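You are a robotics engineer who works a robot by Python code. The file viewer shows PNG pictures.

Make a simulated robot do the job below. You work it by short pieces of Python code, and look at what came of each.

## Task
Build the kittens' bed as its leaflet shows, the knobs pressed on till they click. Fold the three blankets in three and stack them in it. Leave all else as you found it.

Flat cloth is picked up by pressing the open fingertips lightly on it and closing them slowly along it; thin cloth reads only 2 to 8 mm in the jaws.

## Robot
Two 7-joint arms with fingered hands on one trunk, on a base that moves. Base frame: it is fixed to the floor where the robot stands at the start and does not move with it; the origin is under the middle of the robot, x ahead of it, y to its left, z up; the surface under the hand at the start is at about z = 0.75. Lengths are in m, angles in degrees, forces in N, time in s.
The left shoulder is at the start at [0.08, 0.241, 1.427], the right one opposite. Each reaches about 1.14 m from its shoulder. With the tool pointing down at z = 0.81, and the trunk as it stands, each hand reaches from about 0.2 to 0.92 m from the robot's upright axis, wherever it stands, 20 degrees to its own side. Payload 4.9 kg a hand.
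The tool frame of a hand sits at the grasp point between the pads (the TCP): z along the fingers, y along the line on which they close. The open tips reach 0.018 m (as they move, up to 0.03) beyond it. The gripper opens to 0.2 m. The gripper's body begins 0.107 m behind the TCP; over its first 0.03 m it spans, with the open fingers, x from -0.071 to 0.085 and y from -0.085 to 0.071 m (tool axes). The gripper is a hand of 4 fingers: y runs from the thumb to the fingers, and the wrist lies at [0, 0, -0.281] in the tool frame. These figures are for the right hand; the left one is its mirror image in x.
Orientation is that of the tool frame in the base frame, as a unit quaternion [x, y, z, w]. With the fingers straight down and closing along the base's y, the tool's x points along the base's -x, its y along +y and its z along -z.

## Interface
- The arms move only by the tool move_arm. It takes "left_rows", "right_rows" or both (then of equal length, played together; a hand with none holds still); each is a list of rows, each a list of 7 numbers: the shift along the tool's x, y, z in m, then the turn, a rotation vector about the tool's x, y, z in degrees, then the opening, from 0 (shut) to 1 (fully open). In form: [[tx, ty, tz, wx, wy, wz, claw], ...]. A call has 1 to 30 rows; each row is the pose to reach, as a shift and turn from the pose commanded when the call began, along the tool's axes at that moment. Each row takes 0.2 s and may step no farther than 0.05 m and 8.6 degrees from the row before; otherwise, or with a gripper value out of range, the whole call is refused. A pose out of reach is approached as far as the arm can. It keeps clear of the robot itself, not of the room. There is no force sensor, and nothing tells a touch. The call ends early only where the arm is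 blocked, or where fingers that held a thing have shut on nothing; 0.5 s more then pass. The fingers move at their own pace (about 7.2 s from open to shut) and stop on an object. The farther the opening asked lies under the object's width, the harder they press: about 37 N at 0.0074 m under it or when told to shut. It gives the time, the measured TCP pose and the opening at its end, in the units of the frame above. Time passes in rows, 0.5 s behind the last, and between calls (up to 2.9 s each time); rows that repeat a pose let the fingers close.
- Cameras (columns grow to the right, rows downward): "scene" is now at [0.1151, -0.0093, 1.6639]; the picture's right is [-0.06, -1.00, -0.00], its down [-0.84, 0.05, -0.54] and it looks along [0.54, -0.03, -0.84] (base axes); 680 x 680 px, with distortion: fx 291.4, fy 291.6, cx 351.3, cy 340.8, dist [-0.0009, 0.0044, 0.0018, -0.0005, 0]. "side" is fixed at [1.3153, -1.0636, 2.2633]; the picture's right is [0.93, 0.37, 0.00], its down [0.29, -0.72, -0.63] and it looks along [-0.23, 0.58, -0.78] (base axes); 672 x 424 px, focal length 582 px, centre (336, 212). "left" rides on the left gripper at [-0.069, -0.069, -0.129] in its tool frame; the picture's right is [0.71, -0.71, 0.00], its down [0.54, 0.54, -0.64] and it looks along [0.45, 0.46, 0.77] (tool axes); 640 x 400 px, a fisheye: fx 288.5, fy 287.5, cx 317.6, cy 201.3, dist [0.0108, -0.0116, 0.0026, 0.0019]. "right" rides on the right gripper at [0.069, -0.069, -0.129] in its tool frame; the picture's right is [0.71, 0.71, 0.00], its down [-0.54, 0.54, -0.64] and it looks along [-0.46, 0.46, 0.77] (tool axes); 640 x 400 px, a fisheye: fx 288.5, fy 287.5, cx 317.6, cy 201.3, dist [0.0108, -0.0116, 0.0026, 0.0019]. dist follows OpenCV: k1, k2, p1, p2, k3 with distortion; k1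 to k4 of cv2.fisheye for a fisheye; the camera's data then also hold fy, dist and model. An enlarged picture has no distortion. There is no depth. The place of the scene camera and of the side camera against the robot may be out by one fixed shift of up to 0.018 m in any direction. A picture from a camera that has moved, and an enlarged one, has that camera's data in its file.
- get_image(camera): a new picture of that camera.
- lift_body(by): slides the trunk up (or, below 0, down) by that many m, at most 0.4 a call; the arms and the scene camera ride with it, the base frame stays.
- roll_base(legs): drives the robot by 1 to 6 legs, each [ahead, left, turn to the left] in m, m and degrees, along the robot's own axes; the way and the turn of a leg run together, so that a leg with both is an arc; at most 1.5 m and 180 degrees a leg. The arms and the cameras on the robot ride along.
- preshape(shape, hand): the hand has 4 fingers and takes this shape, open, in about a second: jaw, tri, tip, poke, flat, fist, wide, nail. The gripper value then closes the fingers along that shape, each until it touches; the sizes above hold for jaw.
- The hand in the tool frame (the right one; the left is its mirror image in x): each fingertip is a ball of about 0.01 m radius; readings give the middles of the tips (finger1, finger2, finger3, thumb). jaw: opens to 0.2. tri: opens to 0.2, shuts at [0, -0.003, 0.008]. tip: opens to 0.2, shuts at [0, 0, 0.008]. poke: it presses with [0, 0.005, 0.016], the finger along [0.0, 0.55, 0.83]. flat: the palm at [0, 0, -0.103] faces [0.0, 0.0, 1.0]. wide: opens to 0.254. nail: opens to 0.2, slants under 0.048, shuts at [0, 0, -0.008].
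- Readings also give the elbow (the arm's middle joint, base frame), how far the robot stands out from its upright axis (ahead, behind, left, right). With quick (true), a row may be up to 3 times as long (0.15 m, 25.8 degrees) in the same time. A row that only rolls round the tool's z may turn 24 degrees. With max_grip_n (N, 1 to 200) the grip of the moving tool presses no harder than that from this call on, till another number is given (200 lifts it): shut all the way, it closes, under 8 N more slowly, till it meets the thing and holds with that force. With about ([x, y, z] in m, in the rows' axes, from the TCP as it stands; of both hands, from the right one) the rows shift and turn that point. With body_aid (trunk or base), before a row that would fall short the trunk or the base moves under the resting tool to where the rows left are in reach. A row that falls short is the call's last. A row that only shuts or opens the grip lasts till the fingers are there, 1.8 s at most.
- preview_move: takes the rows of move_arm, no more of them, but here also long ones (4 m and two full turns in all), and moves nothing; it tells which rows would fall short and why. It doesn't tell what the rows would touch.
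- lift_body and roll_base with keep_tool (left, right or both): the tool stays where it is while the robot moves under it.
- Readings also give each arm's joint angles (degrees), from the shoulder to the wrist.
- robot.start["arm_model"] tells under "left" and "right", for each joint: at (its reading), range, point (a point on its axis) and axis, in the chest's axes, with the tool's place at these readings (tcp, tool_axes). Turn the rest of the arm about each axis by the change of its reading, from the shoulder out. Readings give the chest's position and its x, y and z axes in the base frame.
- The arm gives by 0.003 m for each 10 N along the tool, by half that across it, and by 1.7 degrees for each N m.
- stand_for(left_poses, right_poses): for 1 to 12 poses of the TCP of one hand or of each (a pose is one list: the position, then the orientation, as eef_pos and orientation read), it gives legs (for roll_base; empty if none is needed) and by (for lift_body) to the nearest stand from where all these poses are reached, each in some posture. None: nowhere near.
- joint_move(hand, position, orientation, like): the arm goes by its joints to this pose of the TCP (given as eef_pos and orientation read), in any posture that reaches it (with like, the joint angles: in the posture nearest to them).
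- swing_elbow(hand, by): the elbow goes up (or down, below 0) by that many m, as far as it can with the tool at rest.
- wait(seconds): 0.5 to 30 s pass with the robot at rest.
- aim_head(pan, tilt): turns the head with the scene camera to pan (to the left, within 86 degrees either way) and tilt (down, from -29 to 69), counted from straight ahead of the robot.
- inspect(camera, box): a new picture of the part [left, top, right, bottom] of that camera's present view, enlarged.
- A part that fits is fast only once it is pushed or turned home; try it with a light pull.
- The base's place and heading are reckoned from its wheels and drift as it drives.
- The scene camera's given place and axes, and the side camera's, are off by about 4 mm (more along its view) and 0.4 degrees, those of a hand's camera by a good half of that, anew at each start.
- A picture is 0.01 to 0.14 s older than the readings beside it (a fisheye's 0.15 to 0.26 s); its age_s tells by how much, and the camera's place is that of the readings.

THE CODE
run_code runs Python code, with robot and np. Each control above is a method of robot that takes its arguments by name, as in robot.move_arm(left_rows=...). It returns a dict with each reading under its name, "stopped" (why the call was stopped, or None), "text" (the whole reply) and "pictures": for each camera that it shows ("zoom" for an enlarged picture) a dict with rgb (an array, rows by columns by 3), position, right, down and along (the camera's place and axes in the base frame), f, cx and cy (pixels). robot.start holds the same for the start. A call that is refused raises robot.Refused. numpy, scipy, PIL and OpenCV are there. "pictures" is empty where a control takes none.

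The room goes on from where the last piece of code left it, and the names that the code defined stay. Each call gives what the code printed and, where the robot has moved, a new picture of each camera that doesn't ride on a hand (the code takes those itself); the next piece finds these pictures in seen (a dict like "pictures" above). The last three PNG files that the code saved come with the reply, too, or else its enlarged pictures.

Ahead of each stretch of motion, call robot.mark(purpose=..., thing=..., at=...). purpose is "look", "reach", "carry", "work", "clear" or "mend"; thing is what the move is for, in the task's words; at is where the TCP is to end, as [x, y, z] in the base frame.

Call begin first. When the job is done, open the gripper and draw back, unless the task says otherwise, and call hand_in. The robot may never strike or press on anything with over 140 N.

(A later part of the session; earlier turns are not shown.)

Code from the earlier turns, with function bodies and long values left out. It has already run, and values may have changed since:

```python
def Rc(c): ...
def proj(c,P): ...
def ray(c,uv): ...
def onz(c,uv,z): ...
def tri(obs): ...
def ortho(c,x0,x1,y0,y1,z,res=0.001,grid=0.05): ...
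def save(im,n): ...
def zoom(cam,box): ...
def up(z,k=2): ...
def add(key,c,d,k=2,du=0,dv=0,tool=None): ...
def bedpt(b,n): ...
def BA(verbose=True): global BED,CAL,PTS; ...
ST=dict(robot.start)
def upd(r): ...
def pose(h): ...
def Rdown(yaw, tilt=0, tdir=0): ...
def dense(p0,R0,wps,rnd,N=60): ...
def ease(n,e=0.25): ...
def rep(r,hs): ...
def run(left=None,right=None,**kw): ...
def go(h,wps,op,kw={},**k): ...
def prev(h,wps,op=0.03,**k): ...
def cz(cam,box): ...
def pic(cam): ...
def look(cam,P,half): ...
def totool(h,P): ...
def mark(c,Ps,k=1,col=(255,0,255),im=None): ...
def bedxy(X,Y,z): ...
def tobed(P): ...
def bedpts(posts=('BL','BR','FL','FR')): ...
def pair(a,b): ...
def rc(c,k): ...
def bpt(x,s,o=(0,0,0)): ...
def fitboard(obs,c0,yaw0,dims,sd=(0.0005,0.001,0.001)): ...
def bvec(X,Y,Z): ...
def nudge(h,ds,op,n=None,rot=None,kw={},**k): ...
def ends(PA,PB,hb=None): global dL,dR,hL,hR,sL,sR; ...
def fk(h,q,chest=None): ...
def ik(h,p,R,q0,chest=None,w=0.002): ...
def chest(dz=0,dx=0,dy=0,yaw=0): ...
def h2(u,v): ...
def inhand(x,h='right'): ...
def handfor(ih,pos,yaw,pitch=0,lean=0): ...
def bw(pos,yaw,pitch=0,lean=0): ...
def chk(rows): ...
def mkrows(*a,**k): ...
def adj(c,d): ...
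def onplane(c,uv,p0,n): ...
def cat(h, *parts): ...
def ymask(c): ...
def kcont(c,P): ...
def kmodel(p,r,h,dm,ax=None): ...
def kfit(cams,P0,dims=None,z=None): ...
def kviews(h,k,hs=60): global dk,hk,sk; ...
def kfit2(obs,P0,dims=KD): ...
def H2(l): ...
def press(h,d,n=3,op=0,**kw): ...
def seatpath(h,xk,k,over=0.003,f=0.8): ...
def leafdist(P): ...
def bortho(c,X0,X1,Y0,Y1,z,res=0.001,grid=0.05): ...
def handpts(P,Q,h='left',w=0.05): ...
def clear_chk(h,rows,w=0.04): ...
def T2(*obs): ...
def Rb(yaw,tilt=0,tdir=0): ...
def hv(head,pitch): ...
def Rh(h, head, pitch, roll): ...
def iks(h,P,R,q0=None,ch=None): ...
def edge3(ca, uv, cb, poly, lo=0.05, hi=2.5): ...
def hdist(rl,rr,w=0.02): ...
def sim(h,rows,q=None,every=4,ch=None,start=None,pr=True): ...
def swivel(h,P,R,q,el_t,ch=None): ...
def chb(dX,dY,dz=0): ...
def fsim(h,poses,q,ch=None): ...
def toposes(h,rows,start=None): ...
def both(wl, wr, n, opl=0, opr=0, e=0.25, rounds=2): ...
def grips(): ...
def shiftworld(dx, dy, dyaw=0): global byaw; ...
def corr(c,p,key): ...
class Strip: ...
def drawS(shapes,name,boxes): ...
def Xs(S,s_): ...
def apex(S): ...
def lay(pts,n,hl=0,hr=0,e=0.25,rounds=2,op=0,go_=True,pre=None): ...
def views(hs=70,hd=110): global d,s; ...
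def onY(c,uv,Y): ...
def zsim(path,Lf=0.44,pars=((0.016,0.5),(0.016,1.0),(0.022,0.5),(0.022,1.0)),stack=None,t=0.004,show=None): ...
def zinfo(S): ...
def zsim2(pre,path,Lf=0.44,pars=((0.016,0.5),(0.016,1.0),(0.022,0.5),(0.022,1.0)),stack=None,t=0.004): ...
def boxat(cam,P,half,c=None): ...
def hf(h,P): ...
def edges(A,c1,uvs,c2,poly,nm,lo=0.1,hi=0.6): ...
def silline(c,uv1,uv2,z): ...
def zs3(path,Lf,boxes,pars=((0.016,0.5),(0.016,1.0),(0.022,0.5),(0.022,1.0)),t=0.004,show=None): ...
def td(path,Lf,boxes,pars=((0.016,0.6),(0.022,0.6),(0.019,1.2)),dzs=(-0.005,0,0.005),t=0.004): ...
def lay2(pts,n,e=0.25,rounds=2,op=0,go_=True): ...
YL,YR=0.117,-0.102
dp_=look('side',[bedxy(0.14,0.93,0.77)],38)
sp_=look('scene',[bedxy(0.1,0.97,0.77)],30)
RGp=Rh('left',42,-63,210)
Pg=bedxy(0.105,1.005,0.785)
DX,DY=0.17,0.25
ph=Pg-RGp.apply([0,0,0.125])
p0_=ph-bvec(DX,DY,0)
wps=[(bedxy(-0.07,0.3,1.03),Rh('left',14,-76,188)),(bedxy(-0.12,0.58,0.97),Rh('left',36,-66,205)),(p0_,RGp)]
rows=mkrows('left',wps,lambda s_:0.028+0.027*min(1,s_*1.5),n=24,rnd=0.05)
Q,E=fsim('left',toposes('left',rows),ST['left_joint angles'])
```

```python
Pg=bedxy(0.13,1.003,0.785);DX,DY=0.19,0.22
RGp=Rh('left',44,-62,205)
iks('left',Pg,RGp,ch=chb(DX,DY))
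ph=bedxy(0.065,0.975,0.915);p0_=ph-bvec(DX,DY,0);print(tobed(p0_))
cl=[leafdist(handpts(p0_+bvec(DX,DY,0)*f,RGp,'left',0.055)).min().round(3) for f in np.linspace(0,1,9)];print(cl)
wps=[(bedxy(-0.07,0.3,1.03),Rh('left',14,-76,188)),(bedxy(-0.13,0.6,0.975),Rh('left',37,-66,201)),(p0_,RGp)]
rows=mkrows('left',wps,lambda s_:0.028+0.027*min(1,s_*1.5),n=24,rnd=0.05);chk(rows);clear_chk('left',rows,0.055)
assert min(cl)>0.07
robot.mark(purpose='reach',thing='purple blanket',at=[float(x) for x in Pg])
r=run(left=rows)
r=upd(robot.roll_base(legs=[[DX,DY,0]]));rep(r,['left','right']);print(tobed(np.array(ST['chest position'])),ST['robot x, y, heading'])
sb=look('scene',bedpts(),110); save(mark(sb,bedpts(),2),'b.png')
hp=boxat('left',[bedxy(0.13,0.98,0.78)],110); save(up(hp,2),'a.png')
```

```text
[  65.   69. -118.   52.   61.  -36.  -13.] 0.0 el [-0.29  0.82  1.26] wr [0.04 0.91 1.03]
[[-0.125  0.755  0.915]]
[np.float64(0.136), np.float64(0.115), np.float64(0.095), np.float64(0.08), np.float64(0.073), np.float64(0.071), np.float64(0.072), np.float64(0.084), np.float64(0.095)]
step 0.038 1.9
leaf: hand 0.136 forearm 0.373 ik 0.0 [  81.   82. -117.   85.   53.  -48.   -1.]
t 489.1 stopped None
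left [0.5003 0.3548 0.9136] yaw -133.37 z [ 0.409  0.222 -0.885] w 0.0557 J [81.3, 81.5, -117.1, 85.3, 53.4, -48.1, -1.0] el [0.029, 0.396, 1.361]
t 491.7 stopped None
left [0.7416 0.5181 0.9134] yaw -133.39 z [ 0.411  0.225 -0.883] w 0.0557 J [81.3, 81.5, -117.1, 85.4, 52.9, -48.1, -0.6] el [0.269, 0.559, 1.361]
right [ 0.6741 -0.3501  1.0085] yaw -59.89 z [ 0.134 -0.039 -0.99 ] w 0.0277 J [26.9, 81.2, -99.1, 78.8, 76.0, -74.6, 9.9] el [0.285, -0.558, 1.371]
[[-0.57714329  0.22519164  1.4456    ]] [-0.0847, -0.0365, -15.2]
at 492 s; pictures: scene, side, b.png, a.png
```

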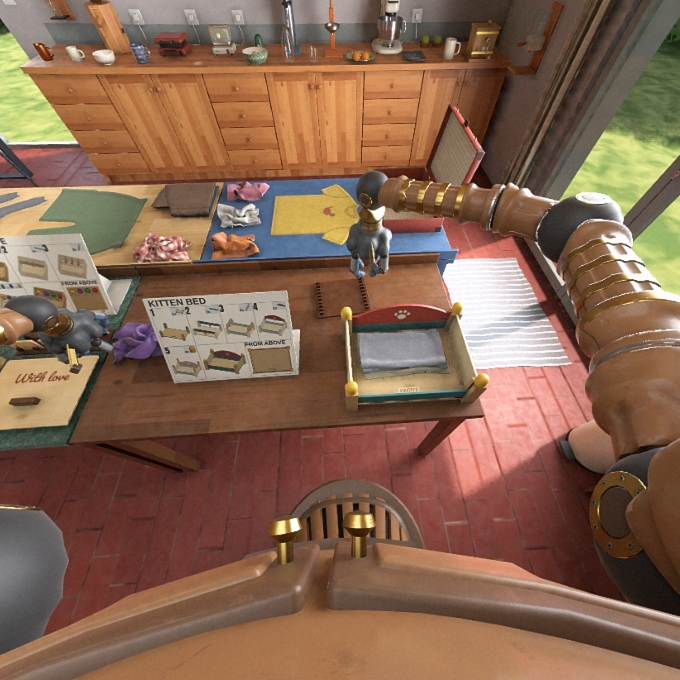

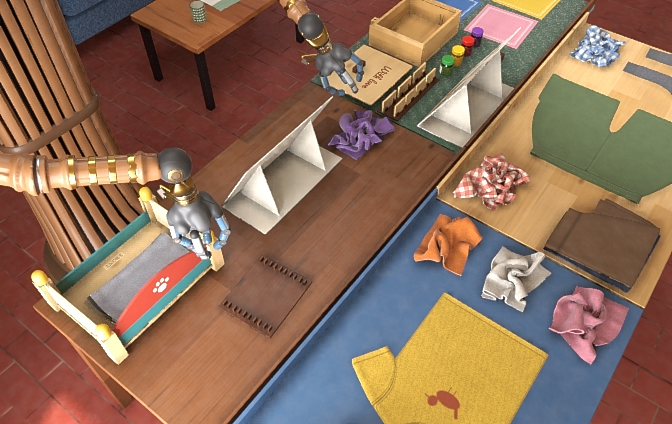

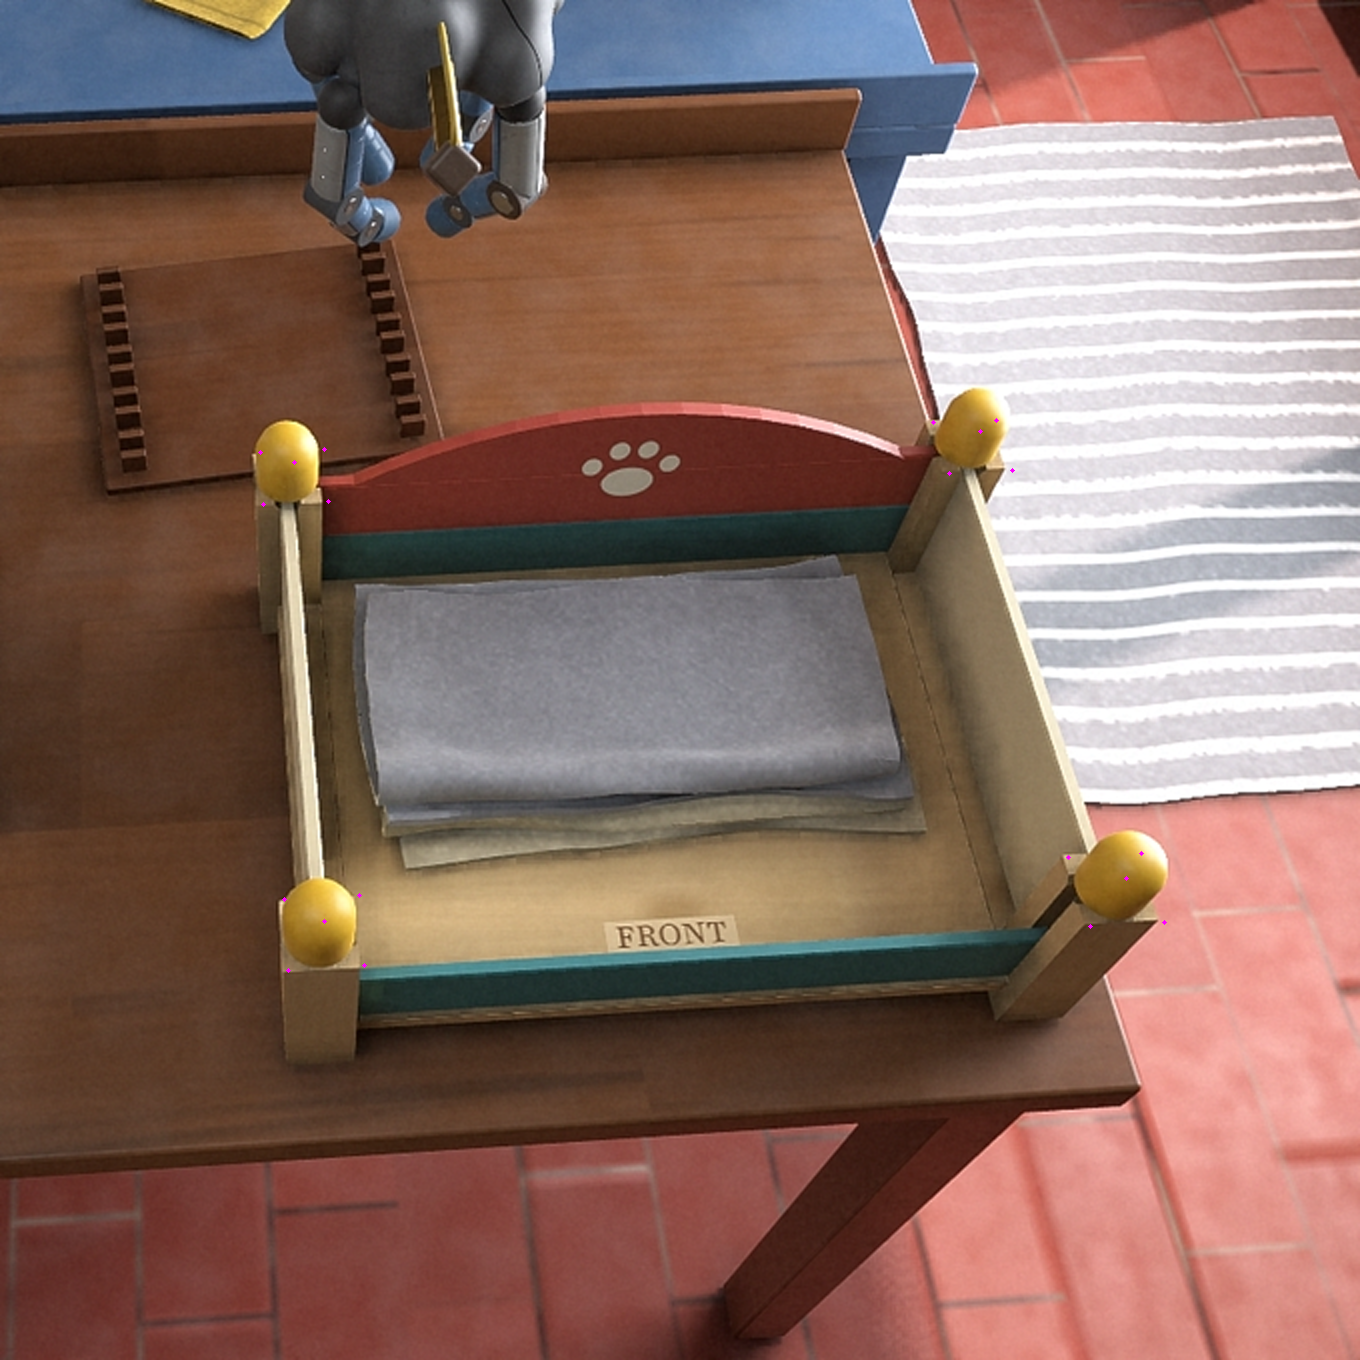

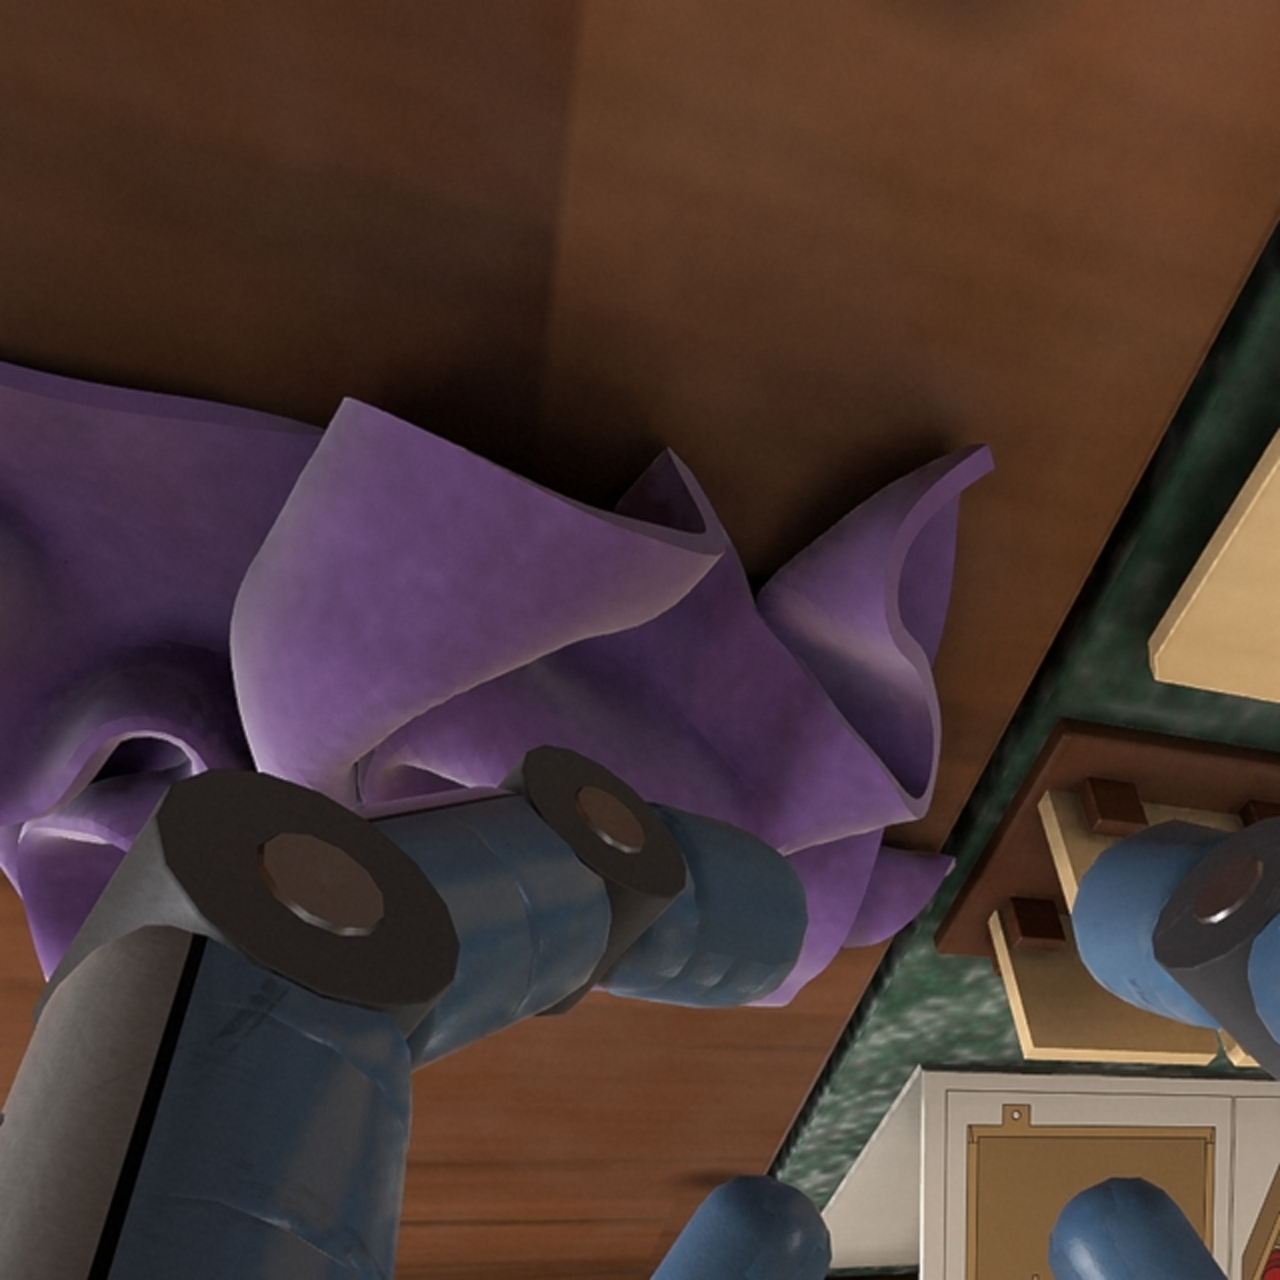

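```python
v_=bvec(0.001,0.004,0);shiftworld(v_[0],v_[1],0)
Pc=bedxy(0.085,1.015,0.775)
sp_=look('scene',[Pc],22); dp_=look('side',[Pc],22); hp=boxat('left',[Pc],55)
save(up(sp_,2),'a.png');save(up(dp_,2),'b.png');save(up(hp,2),'c.png')
```

```text
at 492 s; pictures: a.png, b.png, c.png
```

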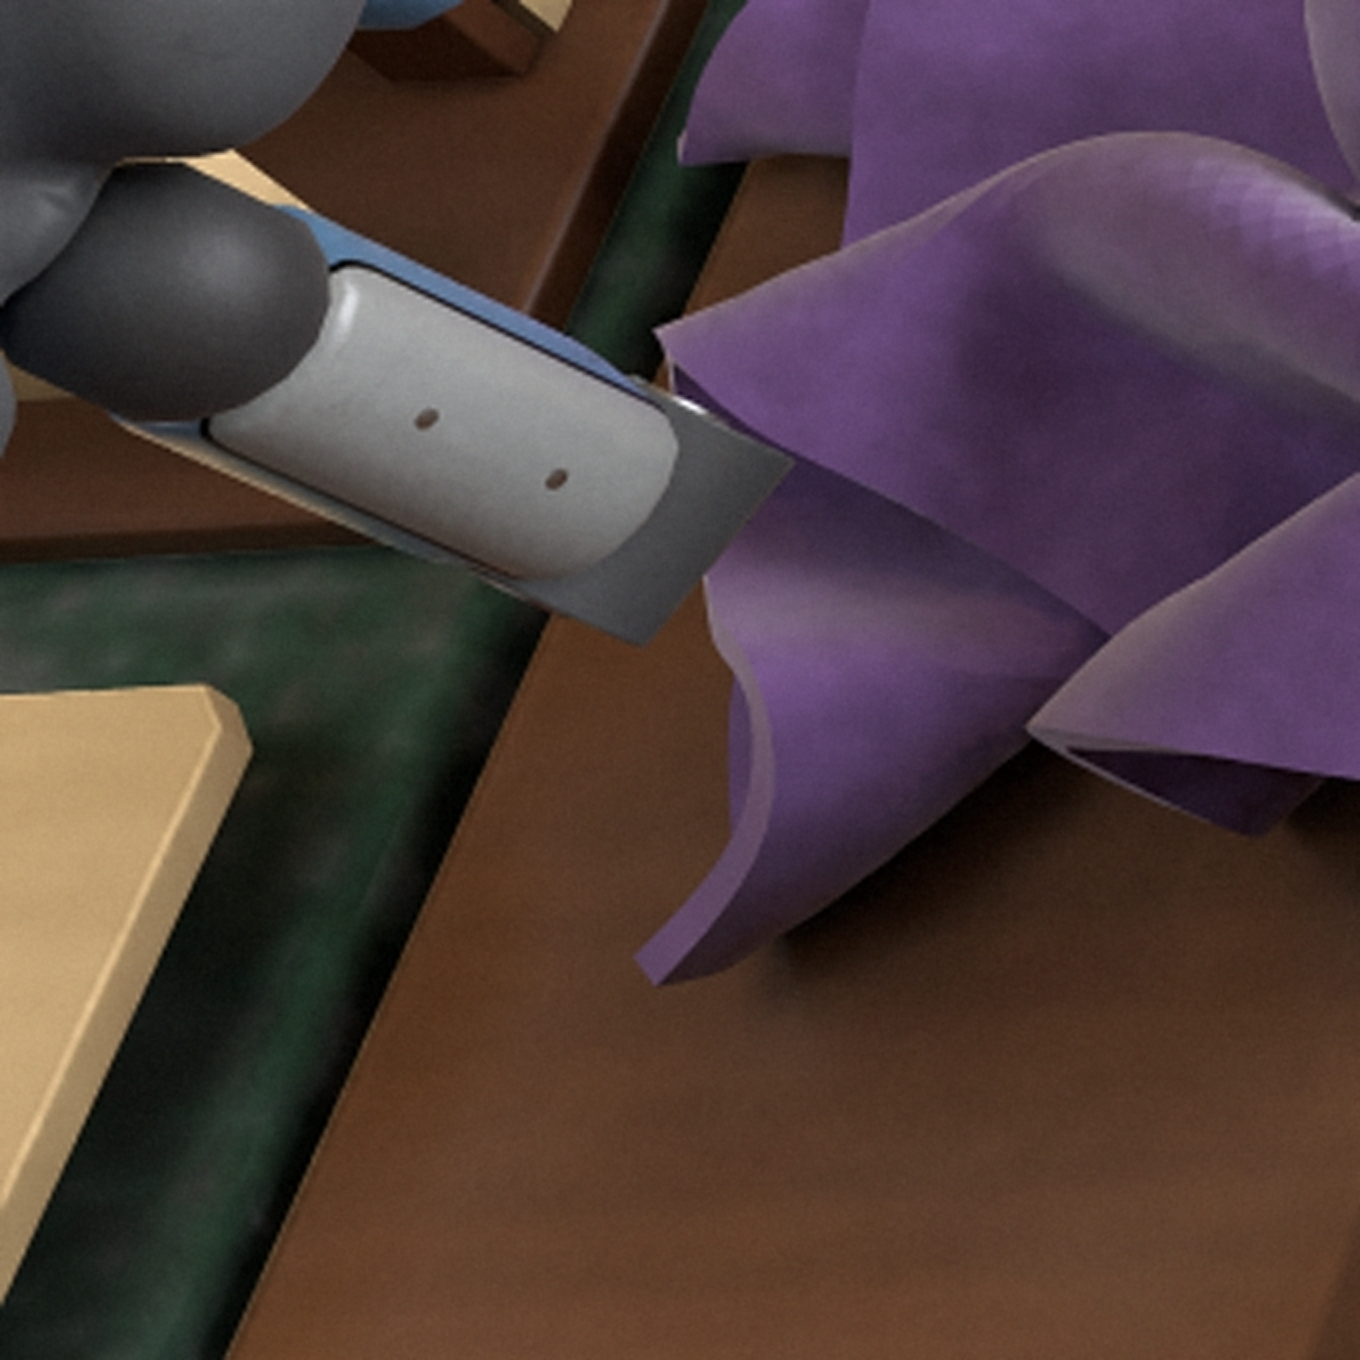

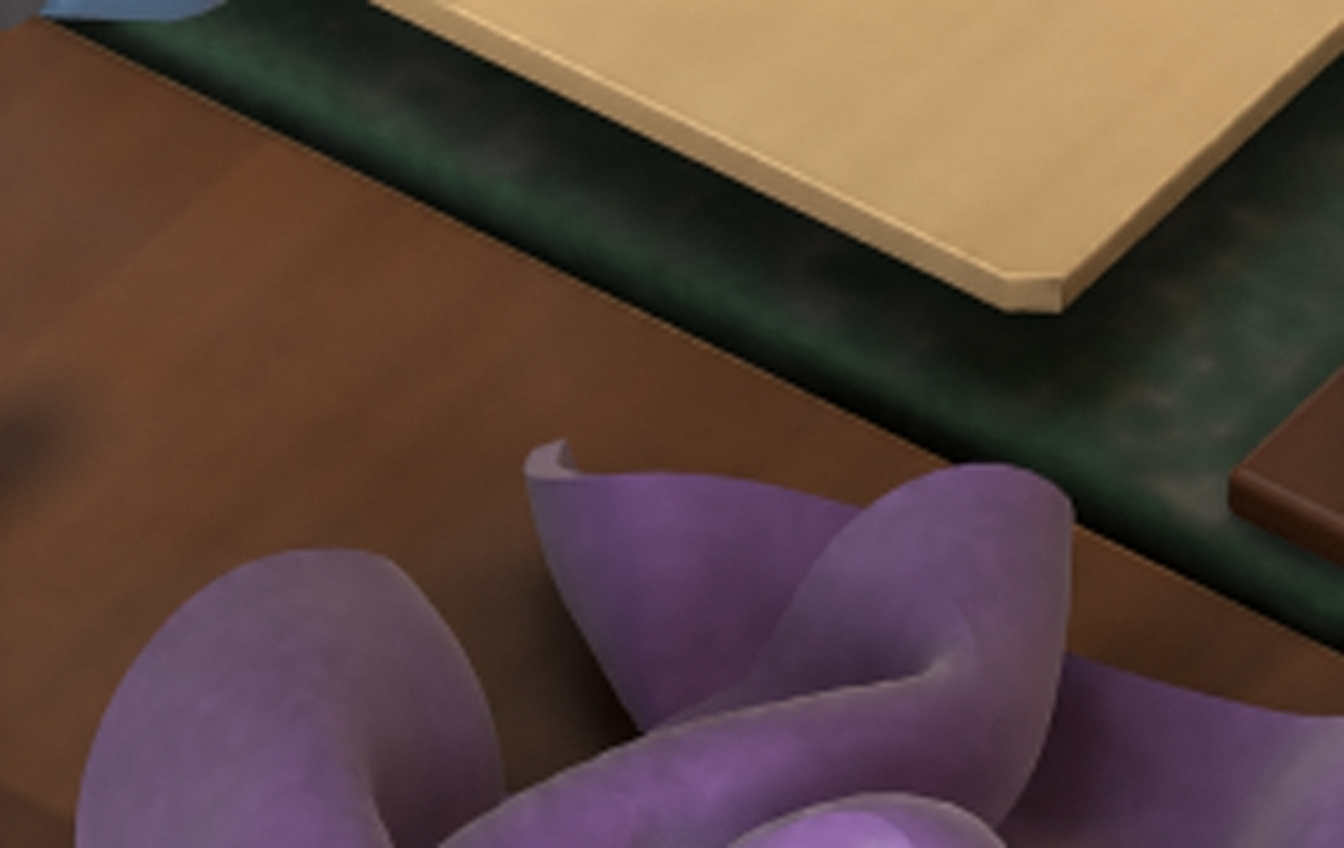

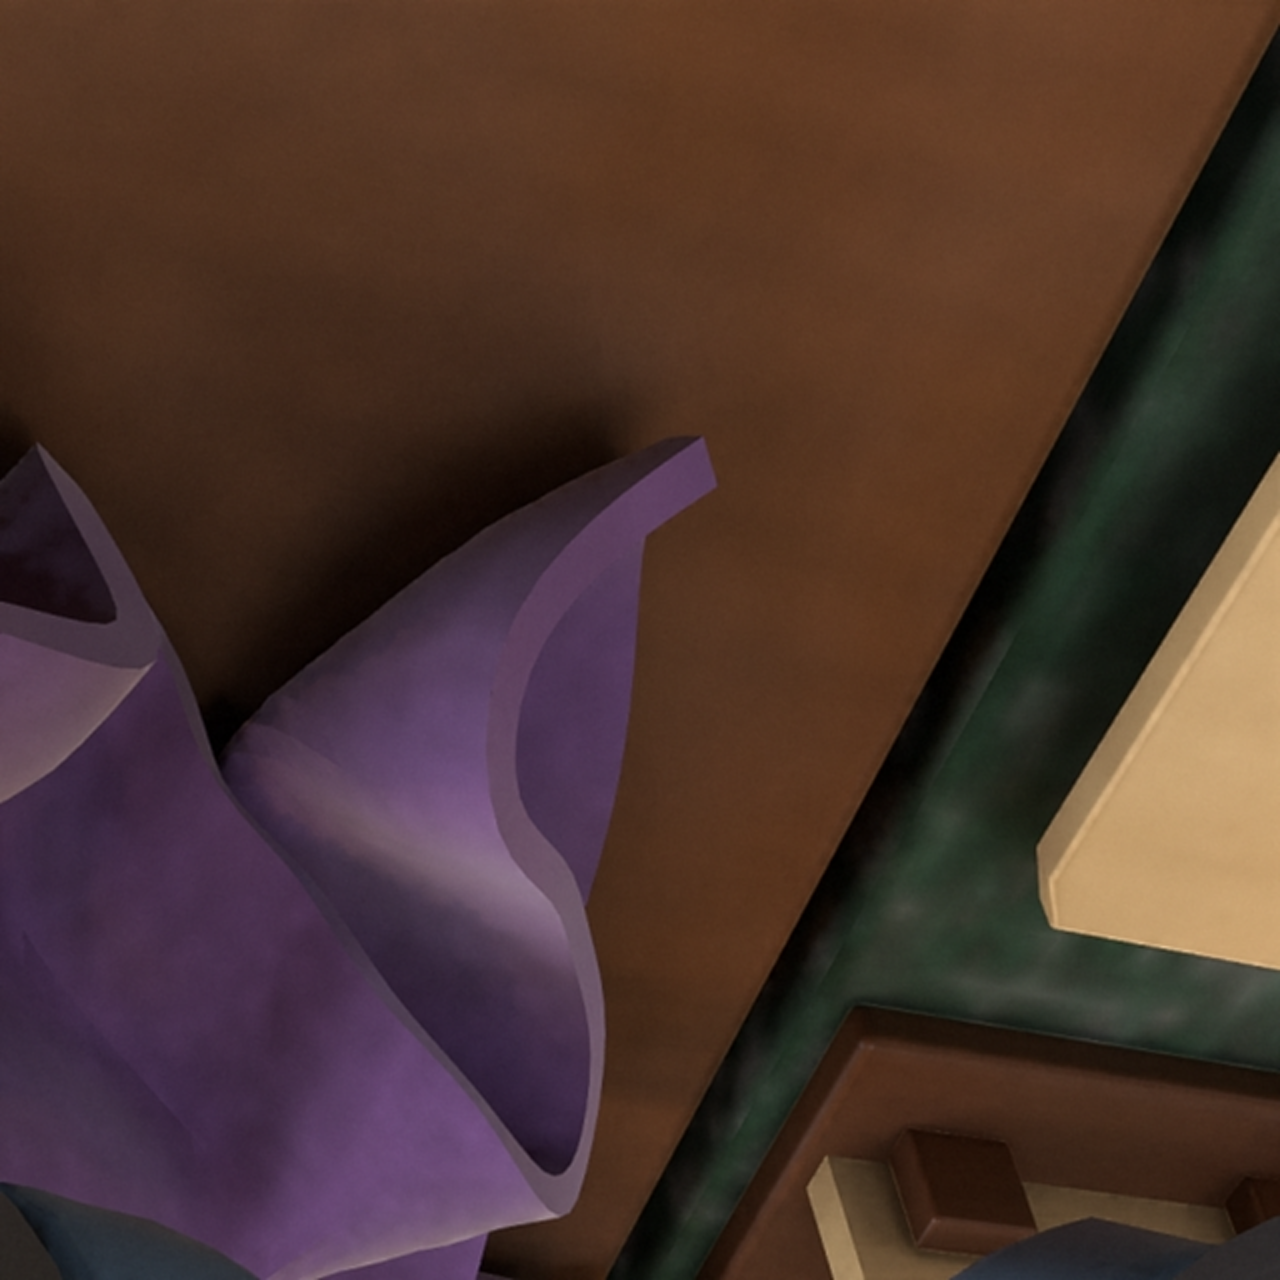

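```python
Ap=T2((sp_,(647,972)),(dp_,(555,448)),(hp,(710,460)))
dpl=[(555,448),(535,465),(560,478),(620,475),(700,473),(780,490),(860,511)]
spl=[(647,972),(700,915),(750,830),(762,750),(745,680),(715,620),(705,570),(690,450),(660,335)]
Eu=edges(Ap,hp,[(600,540),(520,640),(502,760),(520,840),(570,900),(597,1040)],dp_,dpl,'upper',0.1,0.4)
Eu2=edges(Ap,hp,[(600,540),(520,640),(502,760),(520,840),(570,900),(597,1040),(570,1205)],sp_,spl,'upper/scene',0.1,0.4)
for uv in [(645,540),(630,750),(588,905)]: print('low',tobed(onz(hp,h2(*uv),0.749)).round(3))
for uv in [(560,490),(400,590),(230,760)]: print('outer',tobed(onz(hp,h2(*uv),0.76)).round(3))
T2((sp_,(657,330)),(hp,(567,1213)),(dp_,(985,465)))
```

```text
[[0.0635 1.0195 0.7576]] [array([ 16., -40.]), array([-0., -5.]), array([ 20., -54.])]
[0.072 1.007 0.769] 1.1
   upper head -57.0 pitch 38.0 0.019
[0.077 0.999 0.778] 1.1
   upper head -56.0 pitch 40.0 0.032
[0.089 1.001 0.779] 1.0
   upper head -35.0 pitch 34.0 0.038
[0.098 1.006 0.779] 0.2
   upper head -21.0 pitch 31.0 0.043
[0.109 1.018 0.772] 0.8
   upper head -2.0 pitch 18.0 0.048
[0.117 1.021 0.784] 86.3
   upper head 2.0 pitch 27.0 0.059
[0.075 1.009 0.765] 0.7
   upper/scene head -43.0 pitch 25.0 0.017
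[0.075 0.998 0.781] 0.7
   upper/scene head -62.0 pitch 44.0 0.034
[0.08  0.995 0.792] 0.5
   upper/scene head -56.0 pitch 50.0 0.045
[0.087 1.    0.793] 0.5
   upper/scene head -40.0 pitch 49.0 0.047
[0.101 1.012 0.783] 0.8
   upper/scene head -11.0 pitch 34.0 0.046
[0.12  1.024 0.78 ] 1.0
   upper/scene head 4.0 pitch 22.0 0.061
[0.125 1.018 0.8  ] 66.2
   upper/scene head -2.0 pitch 35.0 0.075
low [[0.083 1.021 0.749]]
low [[0.107 1.029 0.749]]
low [[0.128 1.032 0.749]]
outer [[0.074 1.005 0.76 ]]
outer [[0.087 0.994 0.76 ]]
outer [[0.11  0.982 0.76 ]]
[[0.1284 1.0203 0.7913]] [array([ 11., -35.]), array([ -5., -47.]), array([  5., -22.])]
at 492 s; pictures: none, as the robot has not moved
```

```python
RGp=Rh('left',44,-76,158);a_=RGp.apply([0,0,1])
Pg=bedxy(0.083,1.001,0.767)-0.008*a_
iks('left',Pg,RGp)
rows=mkrows('left',[(Pg-0.06*a_,RGp),(Pg,RGp)],lambda s_:0.055-0.017*min(1,s_*1.6),n=14,rnd=0.02,e=0.3);chk(rows);clear_chk('left',rows,0.04)
th=np.radians([0,90,180,270]);B_=Pg+RGp.apply(np.stack([0.029*np.cos(th),0.029*np.sin(th),0*th+0.008],1));print(tobed(B_).round(3))
robot.mark(purpose='reach',thing='purple blanket',at=[float(x) for x in Pg])
r=run(left=rows)
hp=boxat('left',[pose('left')[0]],100);save(up(hp,2),'c.png')
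```

```text
[  66.   65. -104.   45.   72.  -51.   10.] 0.0 el [-0.3   0.82  1.24] wr [0.04 0.95 1.05]
step 0.021 6.1
leaf: hand 0.083 forearm 0.191 ik 0.0 [  66.   65. -104.   45.   72.  -51.   10.]
[[0.072 1.028 0.77 ]
 [0.11  1.011 0.773]
 [0.094 0.974 0.764]
 [0.056 0.991 0.761]]
t 494.9 stopped None
left [0.7653 0.5399 0.7761] yaw -84.90 z [ 0.213  0.115 -0.97 ] w 0.0364 J [67.0, 64.9, -104.2, 45.6, 72.0, -50.4, 9.7] el [0.336, 0.462, 1.247]
at 495 s; pictures: scene, side, c.png
```

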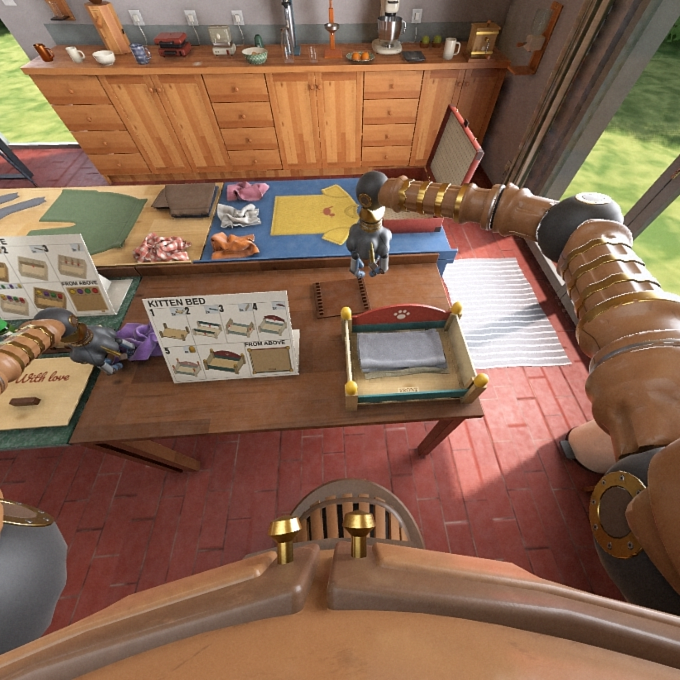

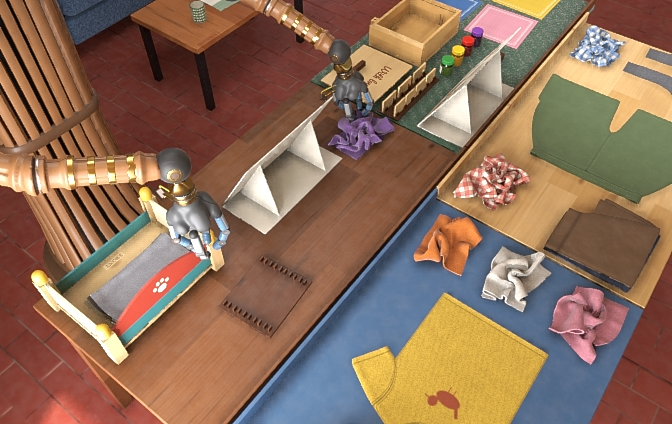

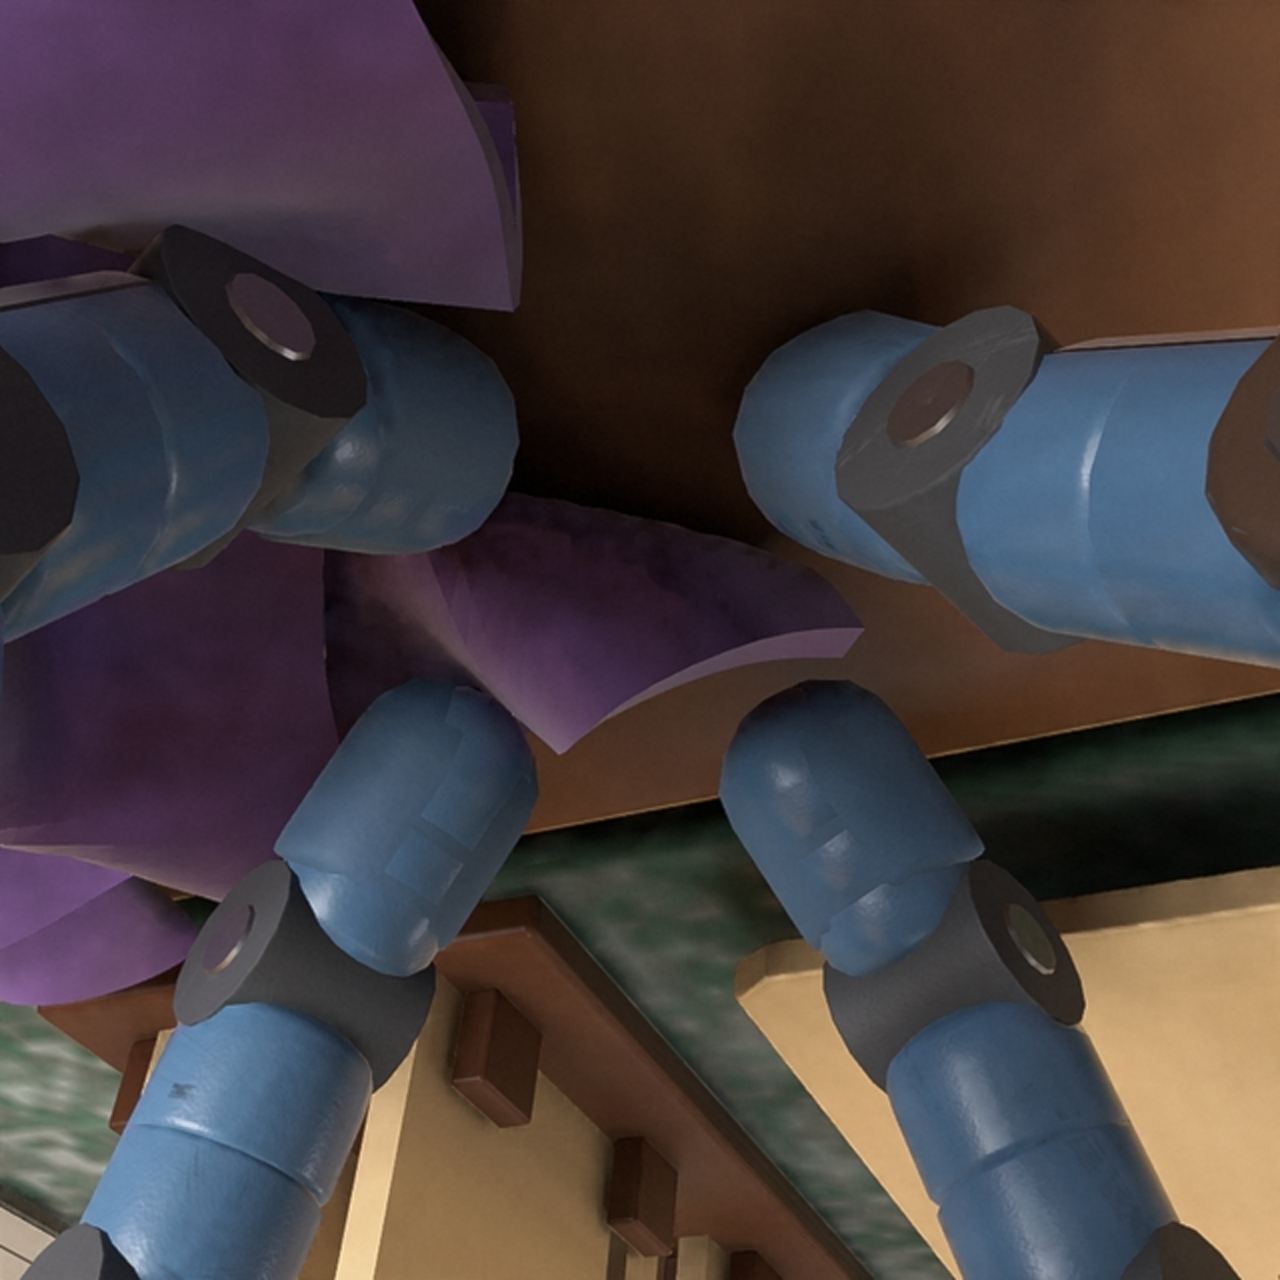

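```python
r=run(left=[[0,0,0.002,0,0,0,0.15],[0,0,0.004,0,0,0,0.12],[0,0,0.004,0,0,0,0.0],[0,0,0.004,0,0,0,0.0]],max_grip_n=25)
hp=boxat('left',[pose('left')[0]],100);save(up(hp,2),'c.png')
```

```text
t 496.2 stopped None
left [0.7676 0.5399 0.7711] yaw -84.92 z [ 0.215  0.116 -0.97 ] w 0.0291 J [66.2, 64.4, -103.8, 44.1, 72.3, -49.9, 8.9] el [0.339, 0.457, 1.244]
at 496 s; pictures: scene, side, c.png
```

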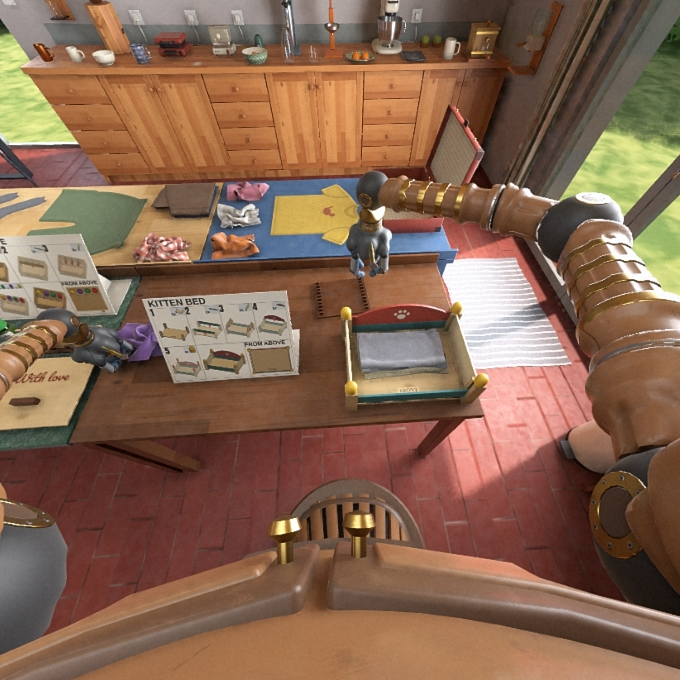

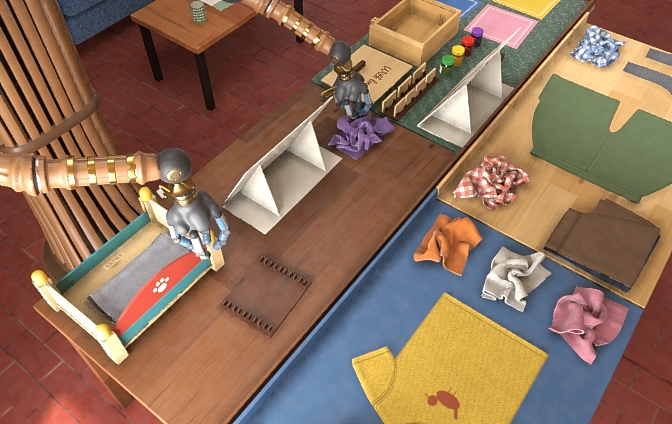

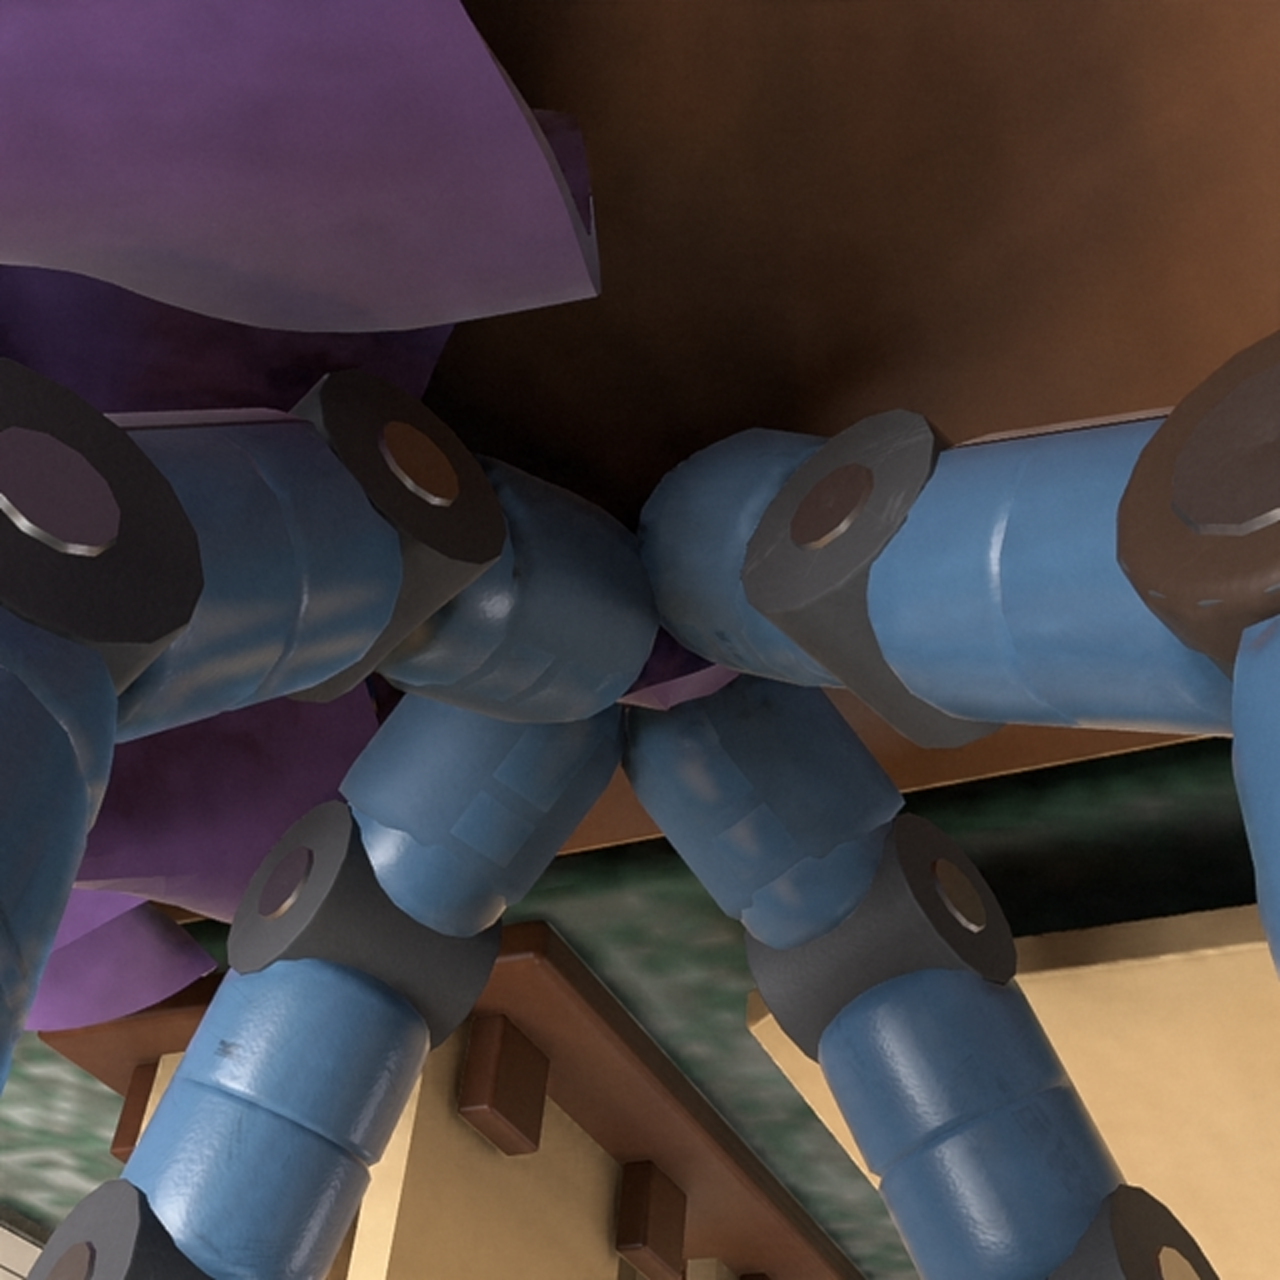

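```python
robot.mark(purpose='carry',thing='purple blanket',at=[float(x) for x in bedxy(0.04,0.93,1.42)])
rows=[[0,0,0,0,0,0,0.0]]+mkrows('left',[(bedxy(0.085,0.99,0.89),RGp)],0,n=7,e=0.3)
r=run(left=rows)
hp=boxat('left',[pose('left')[0]],100);save(up(hp,2),'c.png');d=look('side',[pose('left')[0]-[0,0,0.05]],50);save(up(d,2),'b.png')
```

```text
t 498.3 stopped None
left [0.7663 0.5297 0.8899] yaw -84.92 z [ 0.215  0.116 -0.97 ] w 0.0291 J [74.0, 74.5, -105.4, 64.4, 71.8, -58.6, 19.3] el [0.313, 0.518, 1.315]
at 498 s; pictures: scene, side, c.png, b.png
```

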